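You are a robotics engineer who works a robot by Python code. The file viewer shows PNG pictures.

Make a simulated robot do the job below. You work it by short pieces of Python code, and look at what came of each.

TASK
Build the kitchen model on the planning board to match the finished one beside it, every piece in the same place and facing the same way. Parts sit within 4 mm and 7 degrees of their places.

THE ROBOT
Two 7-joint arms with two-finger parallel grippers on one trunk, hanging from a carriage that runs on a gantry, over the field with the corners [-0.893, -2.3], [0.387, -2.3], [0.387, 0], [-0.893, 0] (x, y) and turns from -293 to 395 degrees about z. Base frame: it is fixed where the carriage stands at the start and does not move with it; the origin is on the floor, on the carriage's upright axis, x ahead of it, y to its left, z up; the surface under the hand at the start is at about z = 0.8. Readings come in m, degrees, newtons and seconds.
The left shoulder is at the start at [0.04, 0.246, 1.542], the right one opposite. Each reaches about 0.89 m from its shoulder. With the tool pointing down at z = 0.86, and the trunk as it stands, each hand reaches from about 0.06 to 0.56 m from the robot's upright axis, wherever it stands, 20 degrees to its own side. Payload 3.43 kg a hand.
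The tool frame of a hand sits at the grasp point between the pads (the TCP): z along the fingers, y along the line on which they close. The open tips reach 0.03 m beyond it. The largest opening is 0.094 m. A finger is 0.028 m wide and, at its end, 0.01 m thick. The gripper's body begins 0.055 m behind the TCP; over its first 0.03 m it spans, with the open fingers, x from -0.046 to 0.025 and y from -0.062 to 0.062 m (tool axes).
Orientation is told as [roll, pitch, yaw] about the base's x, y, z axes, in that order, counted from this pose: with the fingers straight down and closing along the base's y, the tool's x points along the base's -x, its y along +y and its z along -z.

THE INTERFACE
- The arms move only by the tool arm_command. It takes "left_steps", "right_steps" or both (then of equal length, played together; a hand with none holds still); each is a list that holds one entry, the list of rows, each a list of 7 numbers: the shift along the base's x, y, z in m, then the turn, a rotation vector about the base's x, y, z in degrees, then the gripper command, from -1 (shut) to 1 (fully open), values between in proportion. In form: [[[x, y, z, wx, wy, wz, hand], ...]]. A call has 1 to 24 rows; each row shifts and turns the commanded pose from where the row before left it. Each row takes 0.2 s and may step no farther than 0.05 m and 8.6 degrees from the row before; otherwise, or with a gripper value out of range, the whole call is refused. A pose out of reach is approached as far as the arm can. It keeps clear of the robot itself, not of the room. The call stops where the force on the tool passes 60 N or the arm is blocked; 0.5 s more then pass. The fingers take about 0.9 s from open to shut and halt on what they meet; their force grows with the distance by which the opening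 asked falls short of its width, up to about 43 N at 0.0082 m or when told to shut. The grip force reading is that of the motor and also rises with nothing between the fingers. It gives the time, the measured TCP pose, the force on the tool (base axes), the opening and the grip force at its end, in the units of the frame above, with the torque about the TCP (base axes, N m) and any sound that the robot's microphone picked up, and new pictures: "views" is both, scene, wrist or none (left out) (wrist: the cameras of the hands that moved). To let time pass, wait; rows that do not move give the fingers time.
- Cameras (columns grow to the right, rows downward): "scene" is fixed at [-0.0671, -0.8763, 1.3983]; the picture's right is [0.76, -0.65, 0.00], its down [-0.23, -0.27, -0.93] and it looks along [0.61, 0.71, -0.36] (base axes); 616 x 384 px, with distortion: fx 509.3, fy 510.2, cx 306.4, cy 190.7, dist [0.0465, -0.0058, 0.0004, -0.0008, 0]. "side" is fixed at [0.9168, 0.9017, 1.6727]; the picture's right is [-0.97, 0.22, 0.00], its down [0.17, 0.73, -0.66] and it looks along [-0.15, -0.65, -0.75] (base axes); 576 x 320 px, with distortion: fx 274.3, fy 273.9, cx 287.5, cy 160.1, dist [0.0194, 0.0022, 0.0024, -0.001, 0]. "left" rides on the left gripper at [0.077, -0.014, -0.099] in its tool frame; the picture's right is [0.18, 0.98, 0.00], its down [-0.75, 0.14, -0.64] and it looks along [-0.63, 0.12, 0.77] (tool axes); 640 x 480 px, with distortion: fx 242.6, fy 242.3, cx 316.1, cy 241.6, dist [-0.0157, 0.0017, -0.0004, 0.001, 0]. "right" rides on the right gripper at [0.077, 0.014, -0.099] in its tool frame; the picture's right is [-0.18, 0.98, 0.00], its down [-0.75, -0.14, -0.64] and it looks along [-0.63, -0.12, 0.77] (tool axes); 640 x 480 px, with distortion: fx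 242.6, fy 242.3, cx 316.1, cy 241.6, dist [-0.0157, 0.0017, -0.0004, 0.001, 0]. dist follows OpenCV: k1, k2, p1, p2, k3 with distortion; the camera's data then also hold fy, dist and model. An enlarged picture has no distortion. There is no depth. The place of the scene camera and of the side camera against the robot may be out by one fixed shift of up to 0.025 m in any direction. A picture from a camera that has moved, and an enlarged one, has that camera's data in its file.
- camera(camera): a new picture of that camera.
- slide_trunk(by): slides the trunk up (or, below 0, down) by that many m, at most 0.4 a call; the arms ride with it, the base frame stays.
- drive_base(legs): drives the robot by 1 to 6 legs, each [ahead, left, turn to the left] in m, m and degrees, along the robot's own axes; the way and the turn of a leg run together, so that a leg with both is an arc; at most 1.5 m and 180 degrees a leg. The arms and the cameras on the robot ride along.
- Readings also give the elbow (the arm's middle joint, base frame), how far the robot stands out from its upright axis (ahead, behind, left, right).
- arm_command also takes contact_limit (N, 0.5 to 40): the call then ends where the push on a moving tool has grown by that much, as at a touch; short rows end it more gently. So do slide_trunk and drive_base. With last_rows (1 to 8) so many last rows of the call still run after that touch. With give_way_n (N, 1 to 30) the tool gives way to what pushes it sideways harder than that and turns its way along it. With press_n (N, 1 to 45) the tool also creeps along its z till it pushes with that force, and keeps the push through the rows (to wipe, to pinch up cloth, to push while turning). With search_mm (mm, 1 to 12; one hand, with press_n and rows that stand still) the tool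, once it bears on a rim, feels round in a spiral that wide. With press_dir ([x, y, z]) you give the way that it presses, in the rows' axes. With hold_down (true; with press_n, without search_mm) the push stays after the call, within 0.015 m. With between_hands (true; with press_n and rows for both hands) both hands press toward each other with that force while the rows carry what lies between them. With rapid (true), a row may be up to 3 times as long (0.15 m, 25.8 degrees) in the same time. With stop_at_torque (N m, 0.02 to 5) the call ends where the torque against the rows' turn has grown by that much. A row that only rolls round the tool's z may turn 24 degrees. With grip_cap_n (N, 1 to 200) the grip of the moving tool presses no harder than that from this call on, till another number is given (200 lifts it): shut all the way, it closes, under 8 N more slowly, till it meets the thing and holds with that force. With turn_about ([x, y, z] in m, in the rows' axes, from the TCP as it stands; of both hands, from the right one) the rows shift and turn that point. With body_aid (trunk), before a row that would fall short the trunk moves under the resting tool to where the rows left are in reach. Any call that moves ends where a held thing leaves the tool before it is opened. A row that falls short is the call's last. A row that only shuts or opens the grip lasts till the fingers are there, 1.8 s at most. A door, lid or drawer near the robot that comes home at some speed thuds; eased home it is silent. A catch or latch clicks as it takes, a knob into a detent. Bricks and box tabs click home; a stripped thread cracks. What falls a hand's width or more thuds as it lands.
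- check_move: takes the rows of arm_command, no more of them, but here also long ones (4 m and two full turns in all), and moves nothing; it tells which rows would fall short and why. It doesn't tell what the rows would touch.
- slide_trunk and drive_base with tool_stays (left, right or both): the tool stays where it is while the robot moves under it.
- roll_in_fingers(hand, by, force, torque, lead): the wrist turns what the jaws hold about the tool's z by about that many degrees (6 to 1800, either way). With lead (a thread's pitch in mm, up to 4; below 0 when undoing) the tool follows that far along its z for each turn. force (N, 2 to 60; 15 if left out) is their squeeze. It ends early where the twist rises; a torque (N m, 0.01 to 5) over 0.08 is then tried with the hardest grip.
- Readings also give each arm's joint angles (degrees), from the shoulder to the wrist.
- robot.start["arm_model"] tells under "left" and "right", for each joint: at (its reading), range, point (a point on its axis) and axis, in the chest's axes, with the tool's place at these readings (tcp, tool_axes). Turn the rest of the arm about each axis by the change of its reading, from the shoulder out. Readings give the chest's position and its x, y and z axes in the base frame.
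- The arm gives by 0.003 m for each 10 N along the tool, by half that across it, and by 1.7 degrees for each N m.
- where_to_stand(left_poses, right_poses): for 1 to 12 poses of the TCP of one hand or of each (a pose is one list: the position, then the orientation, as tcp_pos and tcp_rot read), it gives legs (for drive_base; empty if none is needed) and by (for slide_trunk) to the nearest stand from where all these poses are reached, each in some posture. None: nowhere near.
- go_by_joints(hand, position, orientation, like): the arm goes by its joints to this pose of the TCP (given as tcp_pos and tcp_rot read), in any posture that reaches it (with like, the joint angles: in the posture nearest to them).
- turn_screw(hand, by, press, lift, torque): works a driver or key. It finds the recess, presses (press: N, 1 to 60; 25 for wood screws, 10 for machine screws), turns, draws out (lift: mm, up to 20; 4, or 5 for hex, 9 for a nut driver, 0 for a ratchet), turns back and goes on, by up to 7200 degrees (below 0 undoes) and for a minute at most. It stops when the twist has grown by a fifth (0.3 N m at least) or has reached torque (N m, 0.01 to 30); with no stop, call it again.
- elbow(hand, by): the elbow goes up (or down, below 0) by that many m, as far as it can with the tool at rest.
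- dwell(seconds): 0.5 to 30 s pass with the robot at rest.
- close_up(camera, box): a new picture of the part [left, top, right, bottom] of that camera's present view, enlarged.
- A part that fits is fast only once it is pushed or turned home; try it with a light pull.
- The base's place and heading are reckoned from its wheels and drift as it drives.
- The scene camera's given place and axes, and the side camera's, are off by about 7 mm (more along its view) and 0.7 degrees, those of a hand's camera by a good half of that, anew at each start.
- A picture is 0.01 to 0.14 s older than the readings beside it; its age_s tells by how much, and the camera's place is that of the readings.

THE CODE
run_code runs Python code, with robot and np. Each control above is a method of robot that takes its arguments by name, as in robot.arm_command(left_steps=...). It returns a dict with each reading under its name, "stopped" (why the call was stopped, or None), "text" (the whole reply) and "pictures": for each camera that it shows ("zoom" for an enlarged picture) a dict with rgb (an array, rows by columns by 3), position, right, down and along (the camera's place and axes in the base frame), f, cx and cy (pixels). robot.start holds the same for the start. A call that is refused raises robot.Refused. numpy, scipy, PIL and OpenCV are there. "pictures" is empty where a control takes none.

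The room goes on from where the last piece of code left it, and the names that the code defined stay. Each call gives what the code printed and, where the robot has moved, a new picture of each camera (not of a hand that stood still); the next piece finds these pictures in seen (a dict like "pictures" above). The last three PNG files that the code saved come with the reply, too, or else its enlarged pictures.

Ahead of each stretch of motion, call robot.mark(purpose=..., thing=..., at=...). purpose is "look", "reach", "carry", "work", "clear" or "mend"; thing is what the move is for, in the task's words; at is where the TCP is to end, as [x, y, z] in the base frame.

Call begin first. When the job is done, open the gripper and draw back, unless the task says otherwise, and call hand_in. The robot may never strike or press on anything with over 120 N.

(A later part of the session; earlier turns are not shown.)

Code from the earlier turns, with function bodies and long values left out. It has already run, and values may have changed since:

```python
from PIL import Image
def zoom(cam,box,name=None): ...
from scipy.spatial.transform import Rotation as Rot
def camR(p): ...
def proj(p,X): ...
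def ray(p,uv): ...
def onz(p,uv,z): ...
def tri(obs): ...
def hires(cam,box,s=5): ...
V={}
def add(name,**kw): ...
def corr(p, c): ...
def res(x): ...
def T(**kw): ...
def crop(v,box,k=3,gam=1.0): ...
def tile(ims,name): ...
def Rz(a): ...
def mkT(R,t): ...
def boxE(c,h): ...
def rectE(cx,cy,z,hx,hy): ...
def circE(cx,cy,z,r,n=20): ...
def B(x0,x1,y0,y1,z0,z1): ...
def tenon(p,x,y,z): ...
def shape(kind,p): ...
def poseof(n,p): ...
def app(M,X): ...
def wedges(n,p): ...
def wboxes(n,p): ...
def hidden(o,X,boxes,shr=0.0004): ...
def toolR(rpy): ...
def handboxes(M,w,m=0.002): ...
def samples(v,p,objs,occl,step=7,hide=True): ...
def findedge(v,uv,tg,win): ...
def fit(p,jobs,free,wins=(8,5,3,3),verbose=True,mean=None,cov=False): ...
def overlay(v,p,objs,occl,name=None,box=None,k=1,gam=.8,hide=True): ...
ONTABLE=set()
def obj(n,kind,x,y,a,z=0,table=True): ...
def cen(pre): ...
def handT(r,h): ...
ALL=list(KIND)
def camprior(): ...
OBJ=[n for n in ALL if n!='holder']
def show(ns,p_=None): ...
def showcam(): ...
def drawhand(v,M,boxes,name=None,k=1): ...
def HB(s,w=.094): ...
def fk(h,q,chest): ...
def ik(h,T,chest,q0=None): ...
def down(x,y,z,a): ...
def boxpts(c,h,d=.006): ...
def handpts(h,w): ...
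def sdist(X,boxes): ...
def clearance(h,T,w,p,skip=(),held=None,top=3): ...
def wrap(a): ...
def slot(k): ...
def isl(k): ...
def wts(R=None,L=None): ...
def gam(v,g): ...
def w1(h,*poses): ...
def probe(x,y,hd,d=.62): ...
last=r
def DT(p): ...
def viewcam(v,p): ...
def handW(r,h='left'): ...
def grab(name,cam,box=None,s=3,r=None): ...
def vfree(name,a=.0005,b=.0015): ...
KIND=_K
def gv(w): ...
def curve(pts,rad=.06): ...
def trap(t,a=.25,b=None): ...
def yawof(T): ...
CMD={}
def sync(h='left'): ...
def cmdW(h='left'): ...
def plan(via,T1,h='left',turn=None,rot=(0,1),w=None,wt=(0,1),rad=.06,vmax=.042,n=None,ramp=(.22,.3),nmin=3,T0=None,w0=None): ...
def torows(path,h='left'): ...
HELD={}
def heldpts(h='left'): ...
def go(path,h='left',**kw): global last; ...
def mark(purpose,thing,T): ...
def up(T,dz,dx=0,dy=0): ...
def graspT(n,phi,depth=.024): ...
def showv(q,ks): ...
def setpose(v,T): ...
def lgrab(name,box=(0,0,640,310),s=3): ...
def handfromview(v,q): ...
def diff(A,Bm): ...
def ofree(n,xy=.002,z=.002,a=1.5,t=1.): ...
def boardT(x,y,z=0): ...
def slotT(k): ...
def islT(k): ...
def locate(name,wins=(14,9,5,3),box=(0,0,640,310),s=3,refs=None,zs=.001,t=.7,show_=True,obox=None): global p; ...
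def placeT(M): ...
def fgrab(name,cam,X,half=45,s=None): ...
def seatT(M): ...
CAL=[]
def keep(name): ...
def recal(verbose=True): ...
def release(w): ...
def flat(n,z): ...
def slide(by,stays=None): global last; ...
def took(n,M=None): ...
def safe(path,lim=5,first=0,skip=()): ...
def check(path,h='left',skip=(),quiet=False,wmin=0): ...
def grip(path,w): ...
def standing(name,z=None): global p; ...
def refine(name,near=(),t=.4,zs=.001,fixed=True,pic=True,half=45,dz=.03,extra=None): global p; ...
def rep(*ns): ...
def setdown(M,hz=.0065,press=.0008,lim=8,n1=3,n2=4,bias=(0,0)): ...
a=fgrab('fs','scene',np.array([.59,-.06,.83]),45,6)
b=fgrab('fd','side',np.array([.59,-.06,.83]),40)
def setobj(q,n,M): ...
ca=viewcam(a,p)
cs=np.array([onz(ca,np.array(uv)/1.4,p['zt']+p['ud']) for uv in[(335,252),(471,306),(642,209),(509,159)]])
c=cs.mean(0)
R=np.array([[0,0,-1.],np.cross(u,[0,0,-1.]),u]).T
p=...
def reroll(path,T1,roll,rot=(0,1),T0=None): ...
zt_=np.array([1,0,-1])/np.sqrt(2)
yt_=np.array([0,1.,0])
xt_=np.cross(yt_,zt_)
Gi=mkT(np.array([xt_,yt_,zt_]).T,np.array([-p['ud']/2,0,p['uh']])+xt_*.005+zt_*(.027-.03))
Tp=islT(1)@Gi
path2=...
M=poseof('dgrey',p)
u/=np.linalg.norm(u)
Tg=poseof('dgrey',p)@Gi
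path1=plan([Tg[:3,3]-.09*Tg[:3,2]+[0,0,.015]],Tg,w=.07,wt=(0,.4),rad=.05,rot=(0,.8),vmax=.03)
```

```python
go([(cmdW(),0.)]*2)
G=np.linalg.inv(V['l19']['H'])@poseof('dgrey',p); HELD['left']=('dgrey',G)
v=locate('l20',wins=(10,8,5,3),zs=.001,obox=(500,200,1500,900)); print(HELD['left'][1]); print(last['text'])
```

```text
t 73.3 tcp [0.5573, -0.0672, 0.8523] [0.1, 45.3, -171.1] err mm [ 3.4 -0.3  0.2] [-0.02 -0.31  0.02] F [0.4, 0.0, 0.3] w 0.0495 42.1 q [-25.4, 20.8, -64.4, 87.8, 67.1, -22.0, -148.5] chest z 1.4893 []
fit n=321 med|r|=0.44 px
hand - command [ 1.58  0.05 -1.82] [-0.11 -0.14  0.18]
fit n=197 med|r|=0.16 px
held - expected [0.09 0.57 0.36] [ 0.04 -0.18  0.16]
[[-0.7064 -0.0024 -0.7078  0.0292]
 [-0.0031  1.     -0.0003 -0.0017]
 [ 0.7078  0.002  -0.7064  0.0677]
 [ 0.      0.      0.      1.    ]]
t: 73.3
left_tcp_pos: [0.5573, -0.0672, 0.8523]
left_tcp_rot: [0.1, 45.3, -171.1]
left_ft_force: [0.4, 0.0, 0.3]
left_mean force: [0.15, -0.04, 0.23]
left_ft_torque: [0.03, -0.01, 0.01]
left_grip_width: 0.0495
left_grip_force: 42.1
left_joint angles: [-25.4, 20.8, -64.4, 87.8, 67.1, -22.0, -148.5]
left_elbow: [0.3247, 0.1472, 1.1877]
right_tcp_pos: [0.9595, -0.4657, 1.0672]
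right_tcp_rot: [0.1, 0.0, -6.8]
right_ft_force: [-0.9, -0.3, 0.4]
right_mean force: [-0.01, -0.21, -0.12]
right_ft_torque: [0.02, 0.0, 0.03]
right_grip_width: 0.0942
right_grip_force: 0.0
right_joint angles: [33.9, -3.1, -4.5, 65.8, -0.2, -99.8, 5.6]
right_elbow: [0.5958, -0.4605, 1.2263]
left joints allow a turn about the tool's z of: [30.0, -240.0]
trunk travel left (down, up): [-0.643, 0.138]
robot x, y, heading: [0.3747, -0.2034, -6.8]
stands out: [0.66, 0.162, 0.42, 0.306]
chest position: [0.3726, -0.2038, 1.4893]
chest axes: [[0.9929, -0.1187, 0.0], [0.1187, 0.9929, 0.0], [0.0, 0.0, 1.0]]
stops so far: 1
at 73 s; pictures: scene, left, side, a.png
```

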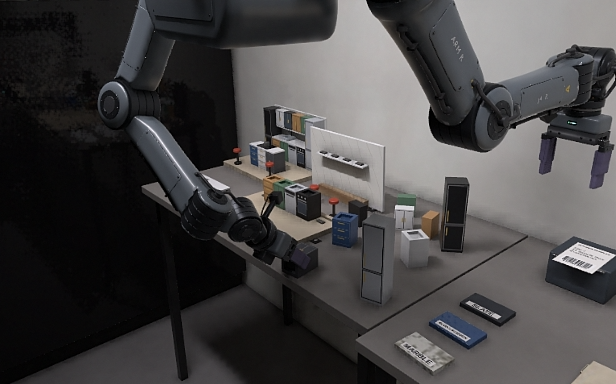

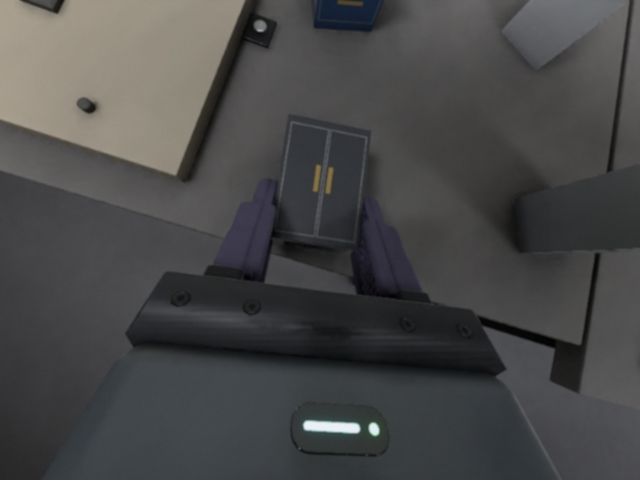

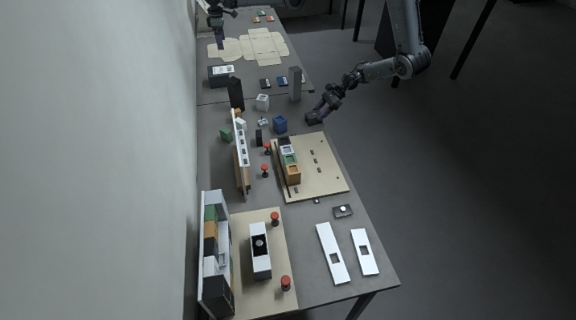

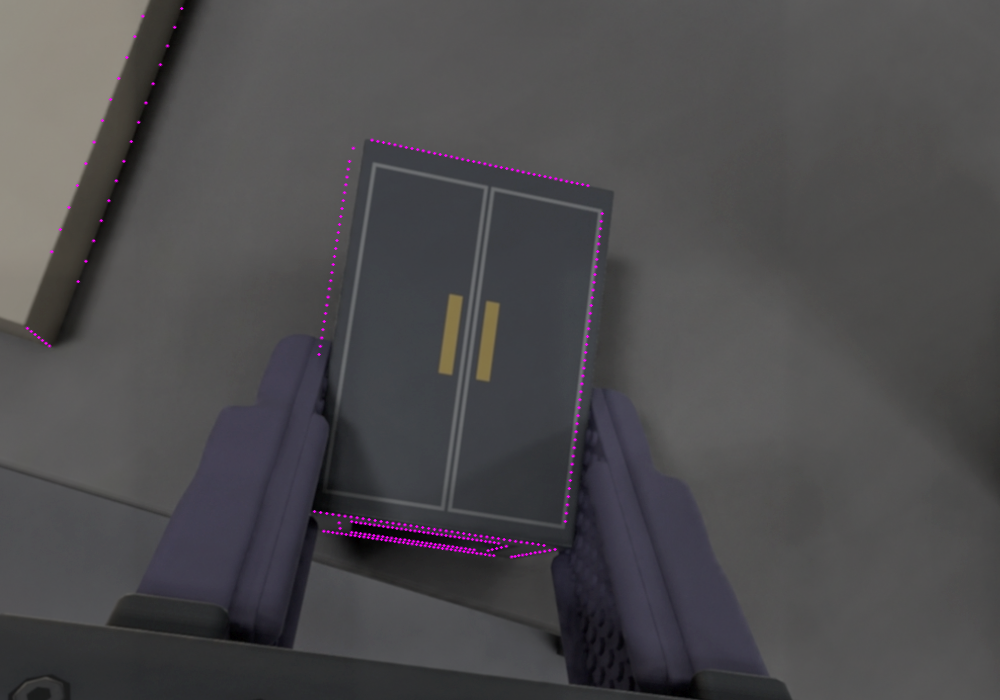

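```python
G=HELD['left'][1].copy(); G[1,3]=.0007; setobj(p,'dgrey',V['l20']['H']@G)
p=fit(p,[(V['l20'],['dgrey'],ALL)],ofree('dgrey',xy=.001,z=.0004,a=.4,t=.4),wins=(5,3,3)); HELD['left']=('dgrey',np.linalg.inv(V['l20']['H'])@poseof('dgrey',p)); print(HELD['left'][1])
Tp=placeT(islT(1)); T0=cmdW()
path=reroll(plan([T0[:3,3]+[.03,0,.06],Tp[:3,3]+[0,-.03,.04]],up(Tp,.014),n=24,rad=.045,ramp=(.05,.25)),Tp,-180,(.083,1))
if safe(path,7,2):
    mark('mend','dark grey island cabinet',Tp); r=go(path)
    if not r['stopped']:
        v=locate('l21',wins=(10,8,5,3),t=.4,zs=.002); refine('l21',[]); rep('dgrey')
```

```text
fit n=208 med|r|=0.18 px
[[-0.7058 -0.0025 -0.7084  0.0292]
 [-0.0038  1.      0.0002  0.0004]
 [ 0.7084  0.0028 -0.7058  0.0678]
 [ 0.      0.      0.      1.    ]]
24 rows: table 4; table 13; table 24; table 33; table 41; table 46; board 46; board 38; board 33; board 30; board 29; board 28; board 27; board 26; board 27; board 27; board 26; board 24; board 21; board 17; board 13; board 10; board 9; board 9;
every row is in reach
t 78.6 tcp [0.6312, 0.1458, 0.8956] [0.2, -45.0, 0.4] err mm [ 1.8 -1.7 -1.2] [0.13 0.11 0.29] F [0.0, 0.3, -0.4] w 0.0495 43.1 q [-48.2, 41.4, -19.6, 104.3, 26.3, -14.1, 40.2] chest z 1.4898 []
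fit n=1395 med|r|=0.49 px
hand - command [ 1.43 -1.81 -1.63] [-0.02  0.03  0.39]
fit n=206 med|r|=0.74 px
held - expected [ 0.58 -0.05 -0.35] [-0.09  0.02  0.03]
fit n=1647 med|r|=0.44 px
hand - command [ 1.42 -1.86 -1.63] [-0.02  0.02  0.4 ]
dgrey - seat [ 2.14 -1.8  12.03] [-0.23 -0.06  0.31]
at 79 s; pictures: scene, left, side, a.png, b.png
```

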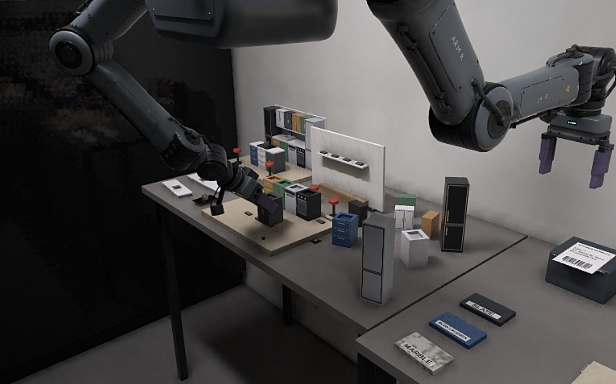

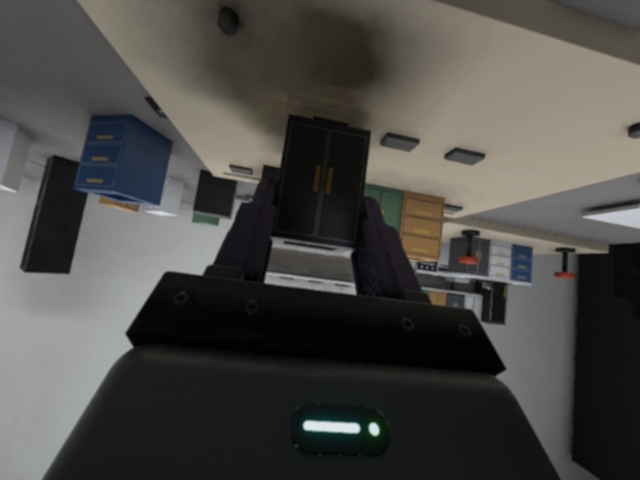

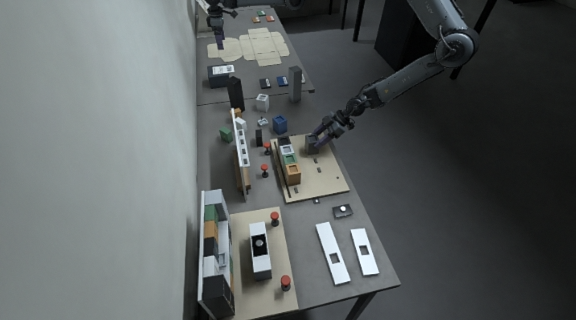

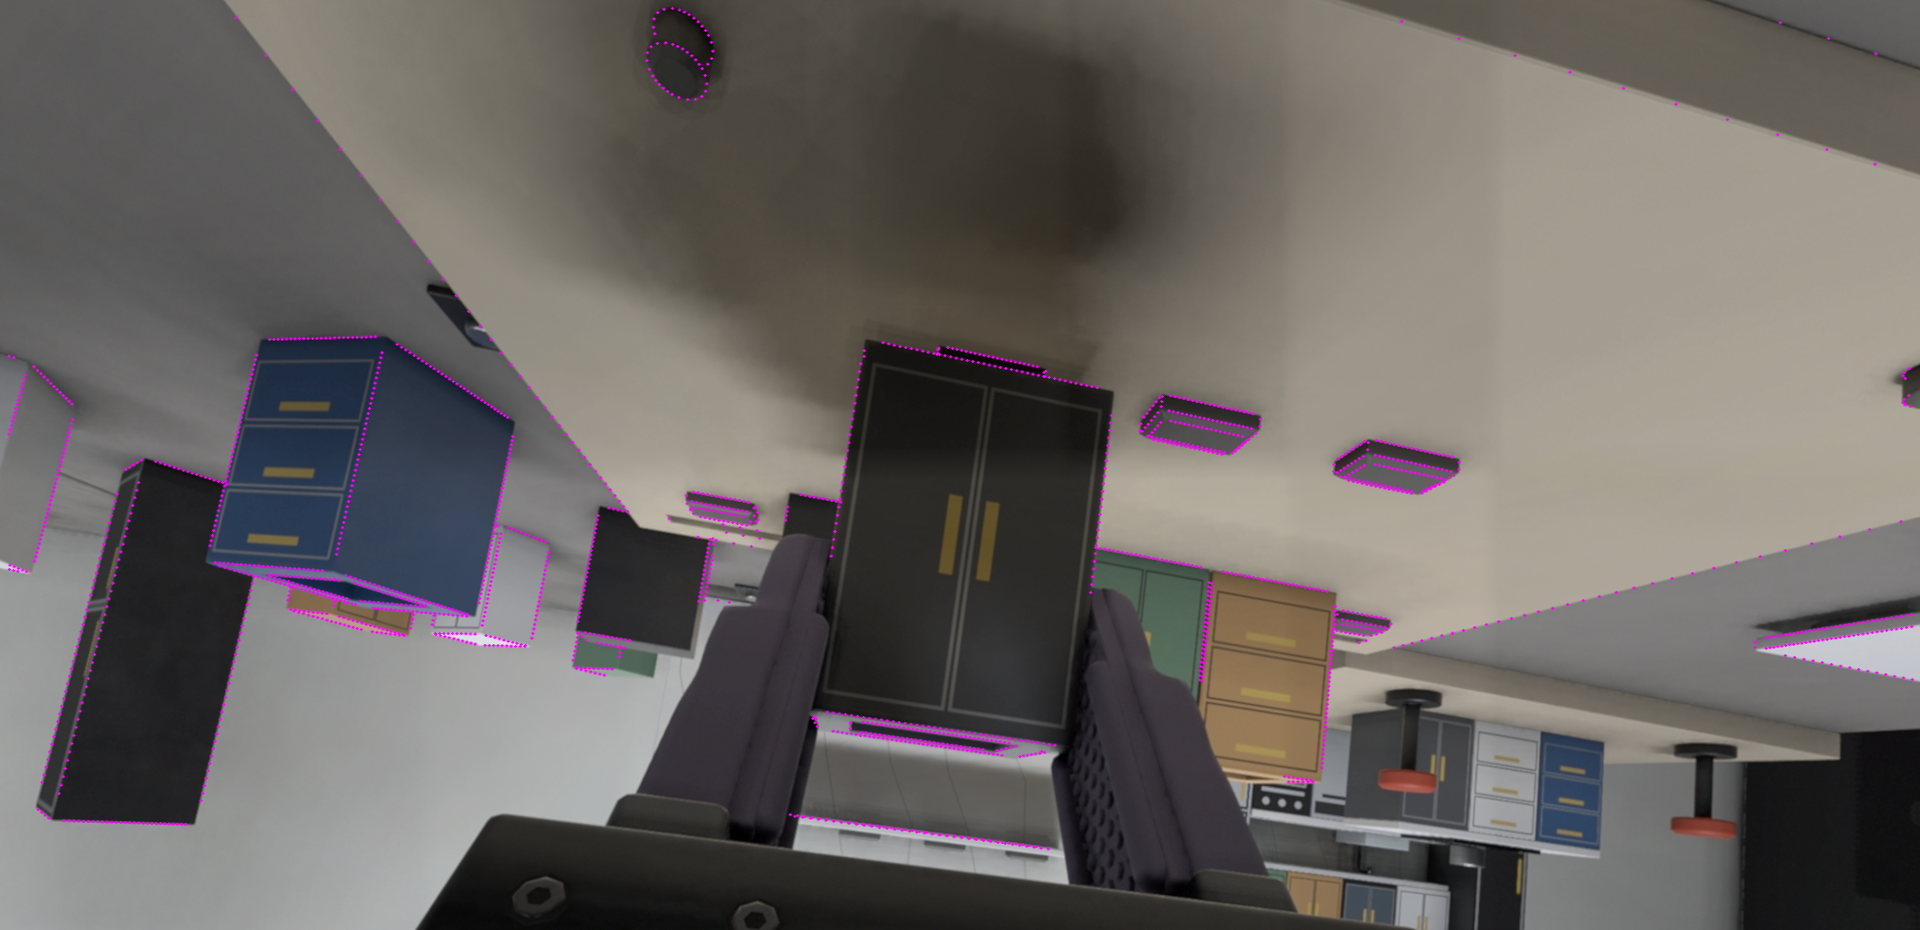

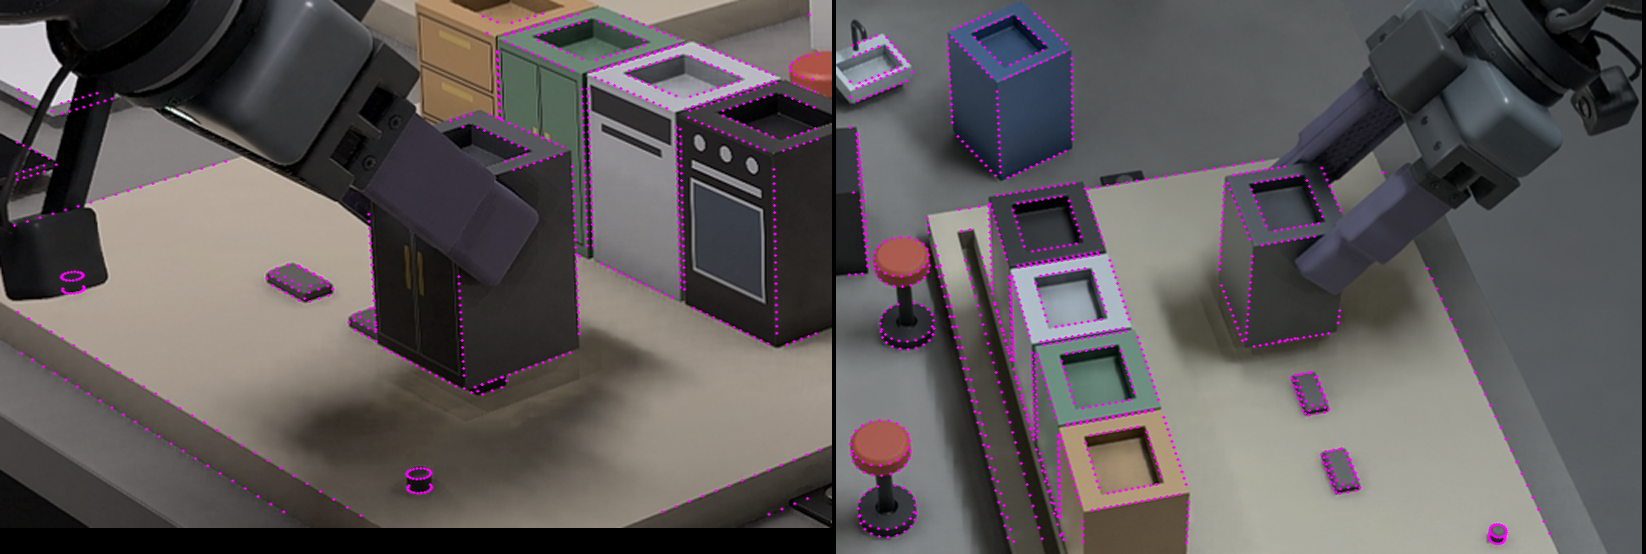

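```python
fm=hires('left',[400,205,600,335],6); Image.fromarray(np.rot90(gam(fm,.7),2).copy()).save('c.png')
setdown(islT(1),press=.0005)
v=locate('l22',wins=(10,8,5,3),t=.4,show_=False); refine('l22',[]); rep('dgrey')
```

```text
t 80.3 tcp [0.629, 0.1478, 0.8858] [0.3, -45.1, 0.2] err mm [ 1.7 -1.4  1.5] [-0.03 -0.06  0.46] F [0.3, -0.1, -0.2] w 0.0495 42.4 q [-47.2, 40.4, -20.1, 101.9, 26.2, -12.5, 40.1] chest z 1.4898 []
fit n=1244 med|r|=0.52 px
hand - command [ 0.52 -2.    0.37] [-0.17 -0.22  0.51]
fit n=213 med|r|=0.38 px
held - expected [-0.11 -0.05 -0.04] [-0.    0.09 -0.07]
fit n=1618 med|r|=0.46 px
hand - command [ 0.51 -2.01  0.37] [-0.17 -0.23  0.51]
dgrey - seat [-0.69 -0.28  1.6 ] [-0.17 -0.18  0.12]
at 80 s; pictures: scene, left, side, c.png, b.png
```

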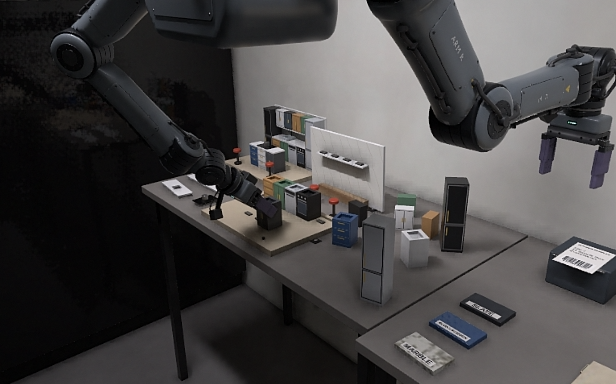

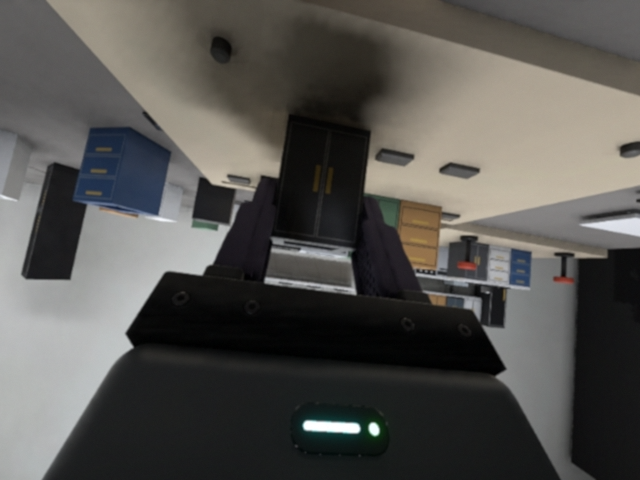

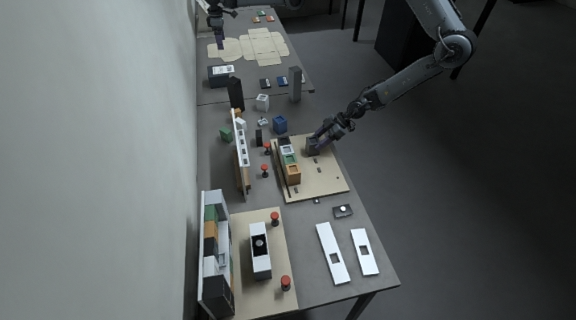

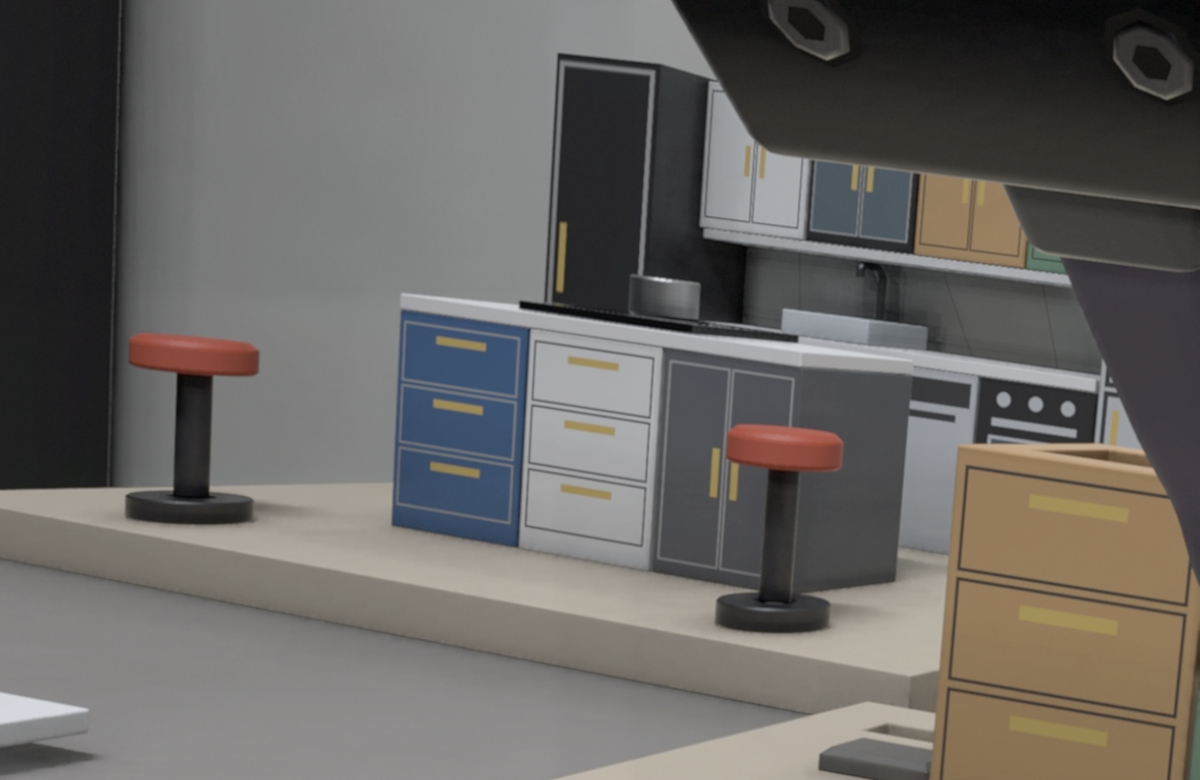

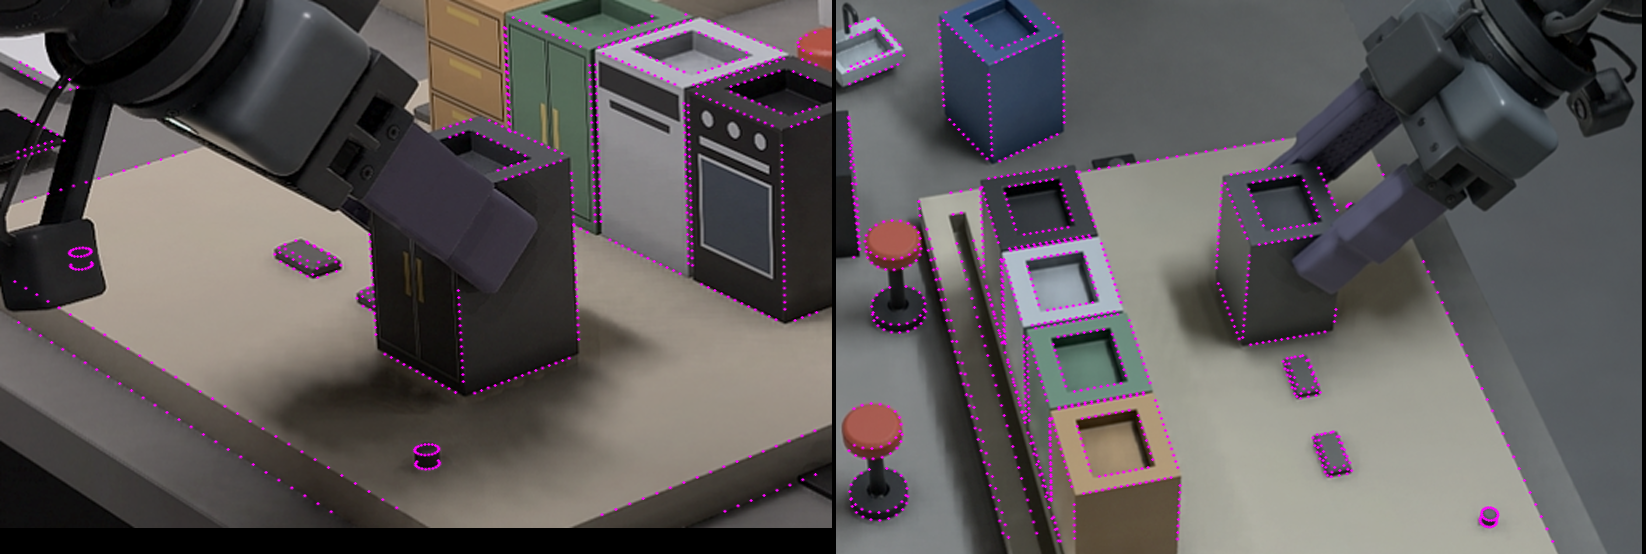

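```python
T0=up(cmdW(),-.0016); rel=[(T0,0.),(T0,.066)]; HELD.pop('left'); flat('dgrey',p['board.z']+.0003)
def graspT(n,phi,depth=.022):
    H={'base':p['uh'],'tall':p['th'],'wunit':p['wh']}[KIND[n]]
    return down(p[n+'.x'],p[n+'.y'],p['zt']+H-depth+.03,p[n+'.a']+phi)
Tg=graspT('white',-90); print(Tg[:3,3],yawof(Tg))
path=plan([T0[:3,3]+[0,0,.075],Tg[:3,3]+[-.01,.015,.08]],Tg,rad=[.05,.05],T0=T0,w0=.066,w=.064,vmax=.044,rot=(.15,.8))
if safe(path,5):
    mark('clear','dark grey island cabinet',T0); go(rel)
    mark('reach','white drawer cabinet',Tg); go(grip(path,0.)); took('white')
    v=locate('l23',wins=(12,8,5,3),zs=.002); keep('l23'); standing('l23')
```

```text
[ 0.807  -0.2144  0.8786] 60.5997078447707
16 rows: dgrey 7; dgrey 7; dgrey 8; dgrey 27; dgrey 34; dgrey 46; blue 62; blue 54; blue 54; fridge 53; white 59; white 44; white 18; white 5; white 6; white 8;
every row is in reach
at 80 s; pictures: scene, side
```

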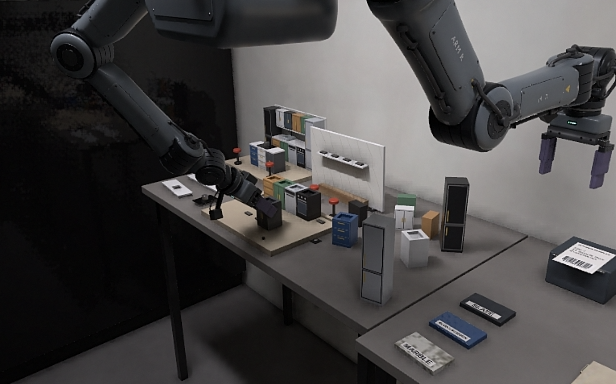

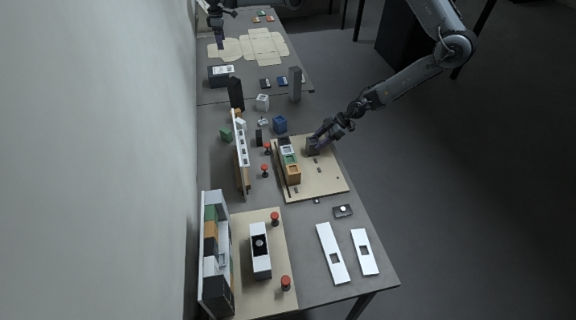

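```python
path=plan([T0[:3,3]+[0,0,.075],Tg[:3,3]+[0,0,.08]],Tg,rad=[.05,.05],T0=T0,w0=.066,w=.066,vmax=.044,rot=(.15,.8))
if safe(path,5):
    mark('clear','dark grey island cabinet',T0); go(rel)
    mark('reach','white drawer cabinet',Tg); go(grip(path,0.)); took('white')
    v=locate('l23',wins=(12,8,5,3),zs=.002); keep('l23'); standing('l23')
```

```text
17 rows: dgrey 7; dgrey 7; dgrey 8; dgrey 25; dgrey 34; dgrey 40; blue 62; blue 57; blue 53; fridge 54; blue 58; white 59; btall 38; white 17; white 9; white 9; white 9;
every row is in reach
t 81.1 tcp [0.6274, 0.1481, 0.8829] [0.3, -45.2, -0.4] err mm [ 0.1 -1.1  0.2] [-0.03 -0.16 -0.14] F [0.4, 0.2, -0.4] w 0.0656 0.1 q [-47.0, 40.5, -20.3, 101.4, 25.8, -12.0, 40.1] chest z 1.4897 []
t 87.3 tcp [0.8096, -0.2172, 0.8777] [0.2, 0.1, 61.0] err mm [ 0.9 -2.  -0.3] [0.01 0.22 0.13] F [-0.1, -0.9, 0.2] w 0.0472 42.7 q [9.4, -9.4, -26.2, 66.7, 21.8, -78.7, 73.8] chest z 1.4893 []
fit n=209 med|r|=0.22 px
hand - command [ 0.43 -1.83 -1.52] [ 0.12 -0.02  0.13]
fit n=230 med|r|=0.35 px
held - expected [0.58 0.66 2.04] [-0.03 -0.19 -0.21]
fit n=231 med|r|=0.51 px
[[ 0.0026  1.     -0.002  -0.001 ]
 [ 1.     -0.0026  0.0007  0.0006]
 [ 0.0007 -0.002  -1.      0.0778]]
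at 87 s; pictures: scene, left, side, a.png
```

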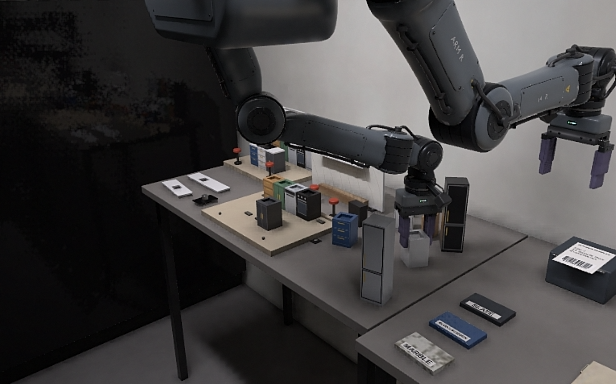

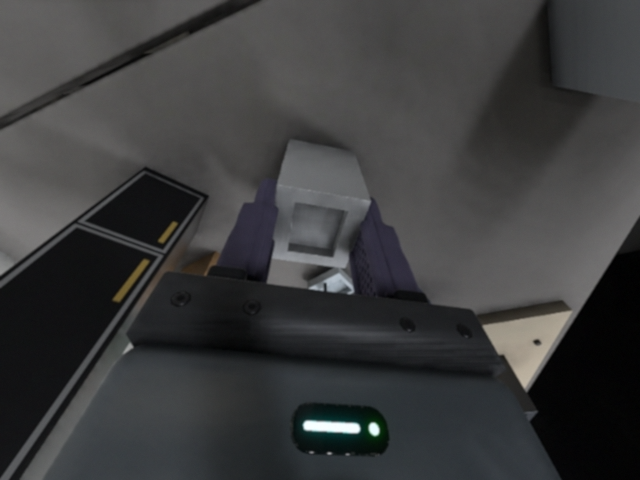

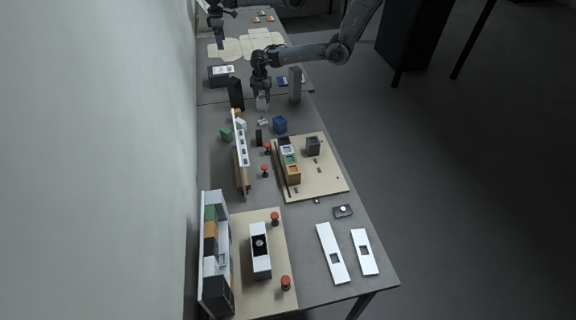

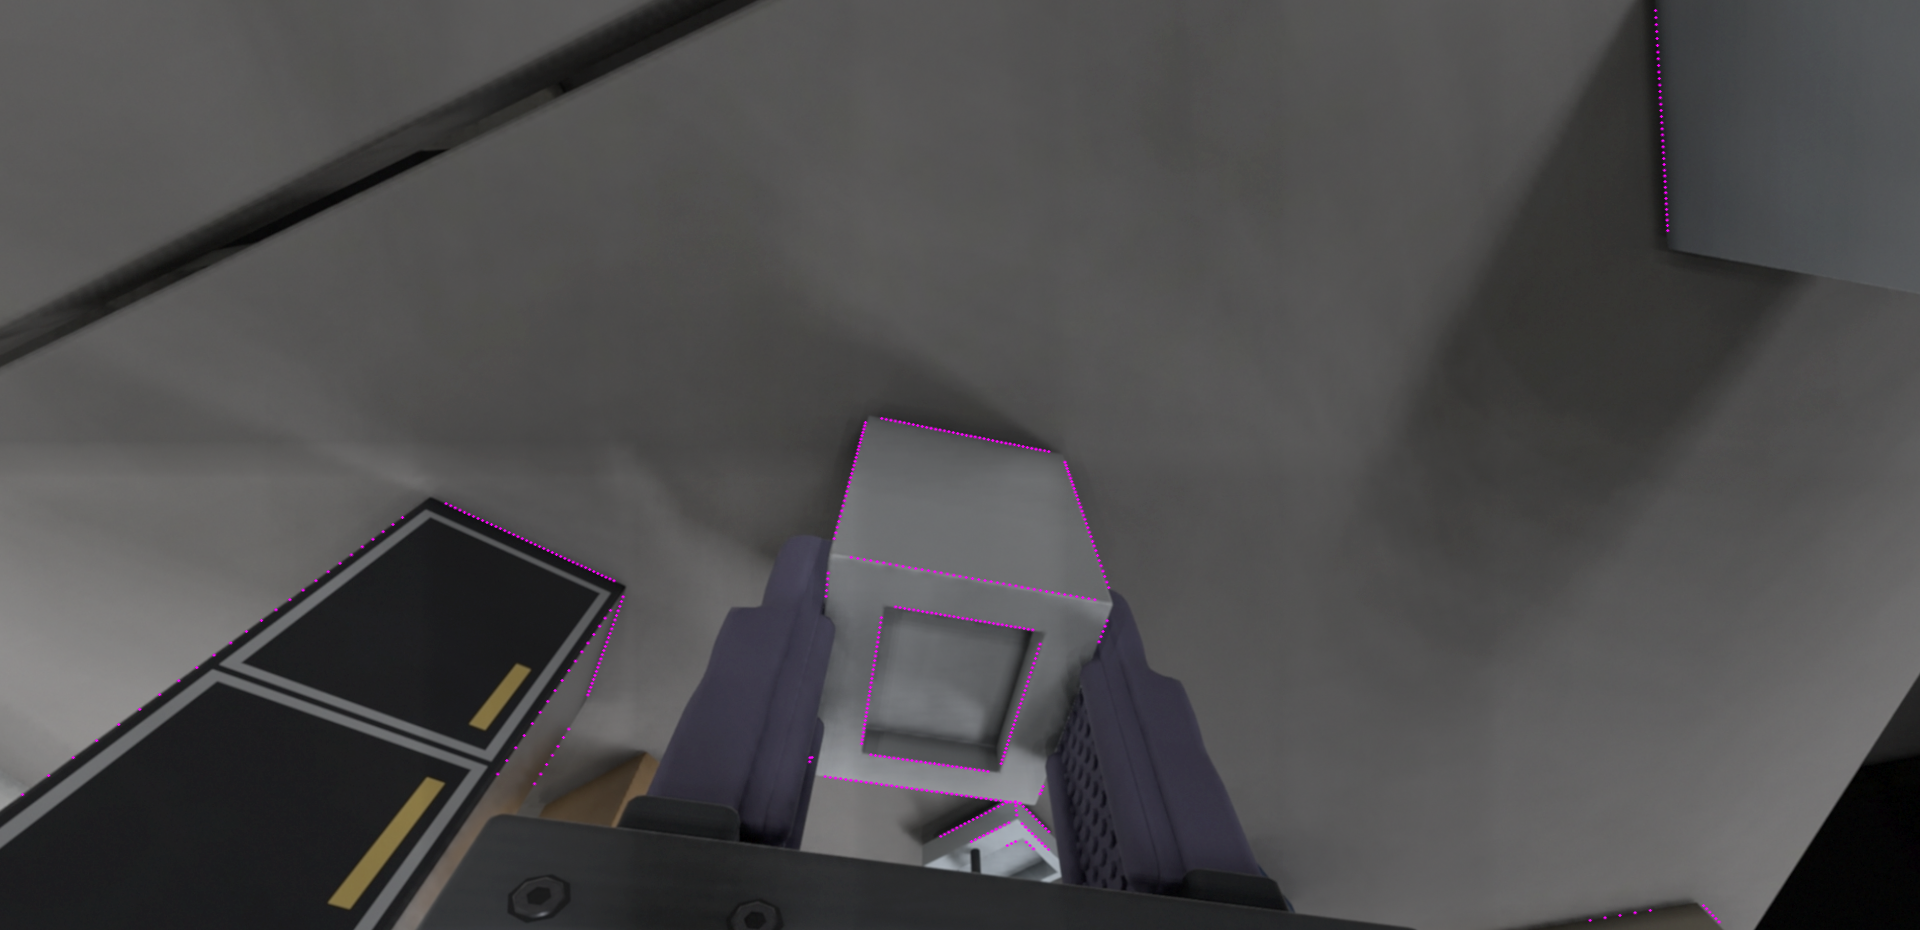

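```python
CAL[:]=[c for c in CAL if c[0] not in('l18','l23')]
CMD['left']=up(CMD['left'],-.0017,.0006,-.0015)
Tp=placeT(islT(2)); T0=cmdW()
path=plan([T0[:3,3]+[-.01,0,.105],Tp[:3,3]+[0,.02,.098]],up(Tp,.012,0,.006),turn=-150,rad=[.06,.05],rot=(.08,.88),vmax=.046,ramp=(.12,.25))
if safe(path,5,1):
    mark('carry','white drawer cabinet',Tp); r=go(path)
    if not r['stopped']:
        v=locate('l24',wins=(12,8,5,3),t=.4,zs=.003,show_=False); refine('l24',['dgrey']); keep('l24'); rep('white','dgrey')
```

```text
23 rows: table 3; table 14; btall 28; btall 43; btall 67; blue 74; blue 51; blue 36; blue 36; blue 37; blue 38; blue 38; oven 36; dgrey 26; dgrey 24; dgrey 25; dgrey 25; dgrey 11; dgrey 10; dgrey 12; dgrey 9; dgrey 8; board 7;
left hand would fall short: row 15, 22 (row 15: the arm would meet the robot's body; short by 0.031 m and 8.0 degrees; another posture of the arm reaches the last pose; with body_aid the robot looks for a place from which the rows are in reach)
at 87 s; pictures: scene, side
```

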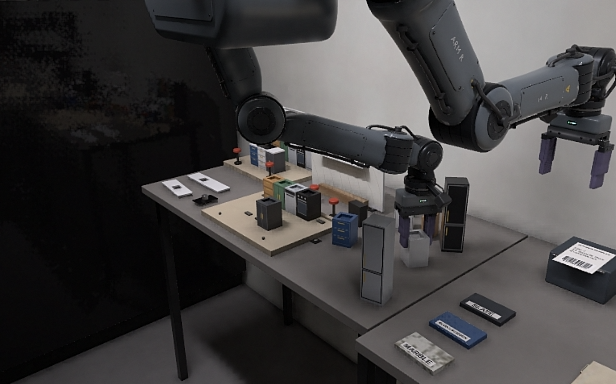

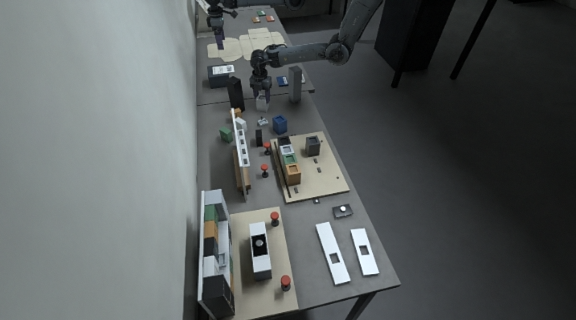

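```python
cands={
'front':plan([T0[:3,3]+[-.02,.005,.055],(.66,-.11,.93),(.575,.12,.93),Tp[:3,3]+[-.07,.025,.035]],up(Tp,.012,0,.006),turn=-150,rad=[.04,.09,.09,.04],rot=(.08,.88),vmax=.046,ramp=(.12,.25)),
'early':plan([T0[:3,3]+[-.01,0,.105],Tp[:3,3]+[0,.03,.098]],up(Tp,.012,0,.006),turn=-150,rad=[.06,.05],rot=(.04,.8),vmax=.046,ramp=(.3,.25)),
'low':plan([T0[:3,3]+[-.01,0,.095],Tp[:3,3]+[0,.03,.088]],up(Tp,.012,0,.006),turn=-150,rad=[.06,.035],rot=(.08,.88),vmax=.046,ramp=(.12,.25))}
for k,c in cands.items(): print(k,safe(c,5,1))
```

```text
23 rows: table 2; table 14; table 34; fridge 46; fridge 41; fridge 41; blue 49; blue 51; table 53; table 53; board 38; board 37; board 33; dgrey 27; dgrey 17; dgrey 16; dgrey 18; dgrey 16; dgrey 19; dgrey 14; dgrey 10; board 8; board 7;
every row is in reach
front True
24 rows: table 1; table 6; table 16; table 30; btall 35; btall 51; btall 73; blue 68; blue 41; blue 36; blue 36; blue 37; blue 38; oven 39; dgrey 29; dgrey 24; dgrey 25; dgrey 25; dgrey 19; dgrey 19; dgrey 15; dgrey 11; dgrey 8; board 7;
every row is in reach
early True
23 rows: table 3; table 14; btall 29; btall 43; btall 66; blue 62; blue 38; blue 26; blue 26; blue 27; blue 28; blue 30; oven 24; dgrey 15; dgrey 14; dgrey 15; dgrey 15; dgrey 12; dgrey 18; dgrey 15; dgrey 11; dgrey 8; board 7;
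left hand would fall short: row 14, 22 (row 14: the arm would meet the robot's body; short by 0.006 m and 2.0 degrees; another posture of the arm reaches the last pose; with body_aid the robot looks for a place from which the rows are in reach)
low False
at 87 s; pictures: scene, side
```

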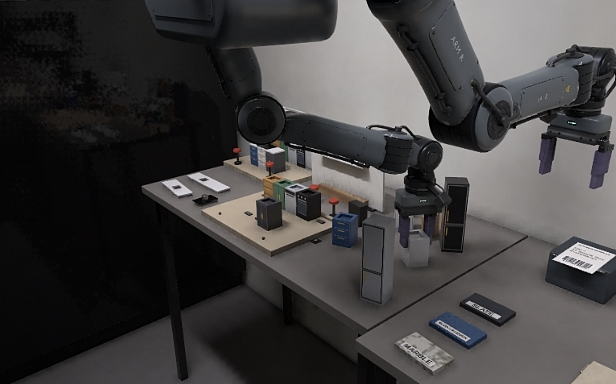

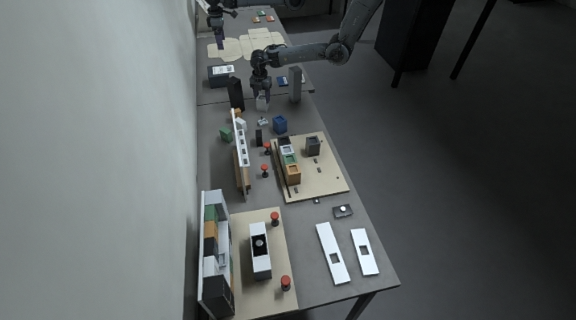

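```python
path=cands['early']
t=[robot.check_move(left_steps=[torows([(up(T,dz*min(1,i/4)),w) for i,(T,w) in enumerate(path)])[0]])['text'][:120] for dz in(.01,-.01)]; print(t)
if all('every' in a for a in t):
    mark('carry','white drawer cabinet',Tp); r=go(path)
    if not r['stopped']:
        v=locate('l24',wins=(12,8,5,3),t=.4,zs=.003,show_=False); refine('l24',['dgrey']); keep('l24'); rep('white','dgrey')
```

```text
['every row is in reach', 'every row is in reach']
t 94.3 tcp [0.6568, 0.2074, 0.9061] [0.2, -0.1, -89.8] err mm [0.7 1.2 2. ] [ 0.02 -0.16  0.31] F [0.3, -0.8, -0.3] w 0.0472 43.4 q [43.3, 75.9, -103.5, 102.8, -32.4, -21.2, 23.8] chest z 1.4893 []
fit n=1153 med|r|=0.60 px
hand - command [-0.91  0.93  0.59] [-0.12 -0.03  0.48]
fit n=240 med|r|=0.32 px
held - expected [0.09 0.06 0.43] [-0.13  0.08 -0.34]
fit n=1683 med|r|=0.49 px
hand - command [-0.86  0.79  0.54] [-0.08 -0.04  0.53]
white - seat [-0.68  6.6  12.78] [-0.23  0.04  0.28]
dgrey - seat [-0.53 -0.36  0.39] [ 0.    0.   -0.17]
at 94 s; pictures: scene, left, side, b.png
```

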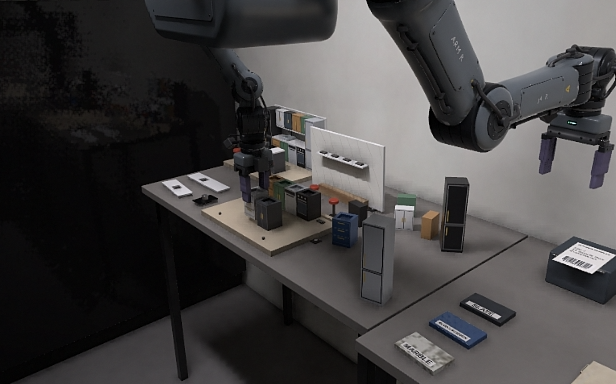

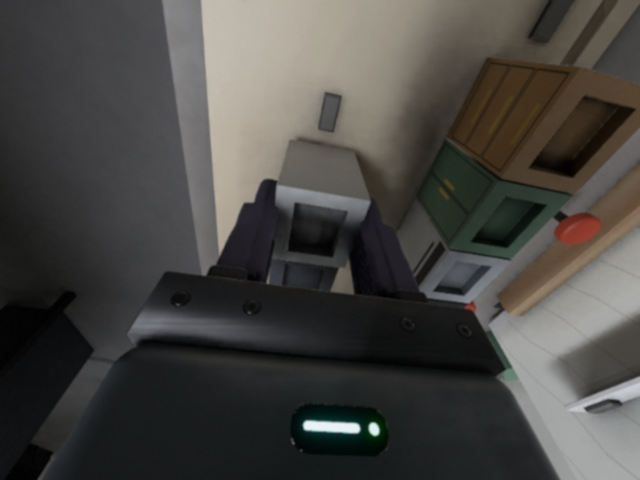

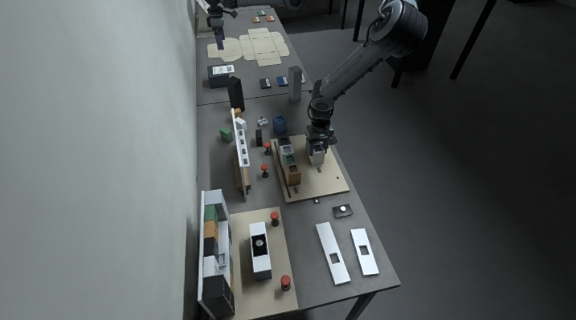

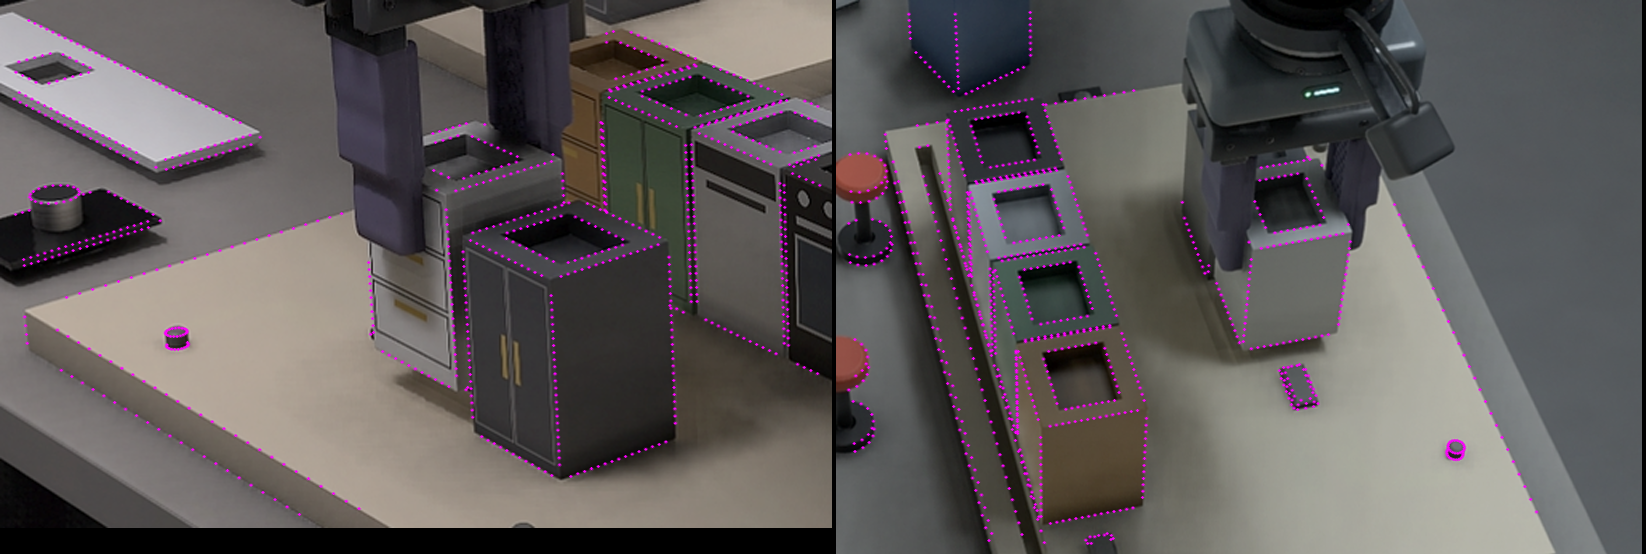

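```python
setdown(islT(2),press=.0007)
v=locate('l25',wins=(10,8,5,3),t=.4,show_=False); refine('l25',['dgrey']); rep('white','dgrey')
```

```text
t 96.0 tcp [0.657, 0.2011, 0.8933] [0.1, 0.1, -90.3] err mm [0.3 1.8 2.7] [-0.02 -0.02  0.09] F [0.1, 1.3, 2.9] w 0.0472 42.6 q [42.3, 73.6, -103.7, 101.2, -31.5, -21.8, 23.8] chest z 1.4894 []
fit n=1099 med|r|=0.57 px
hand - command [-1.2   0.63  1.86] [-0.18 -0.01  0.31]
fit n=243 med|r|=0.36 px
held - expected [-0.15  0.1   0.22] [-0.03  0.1  -0.12]
fit n=1617 med|r|=0.53 px
hand - command [-1.18  0.54  1.8 ] [-0.16 -0.03  0.35]
white - seat [-0.46 -0.39  0.52] [-0.09  0.1  -0.26]
dgrey - seat [-0.76 -0.29  0.45] [ 0.    0.   -0.53]
at 96 s; pictures: scene, left, side, b.png
```

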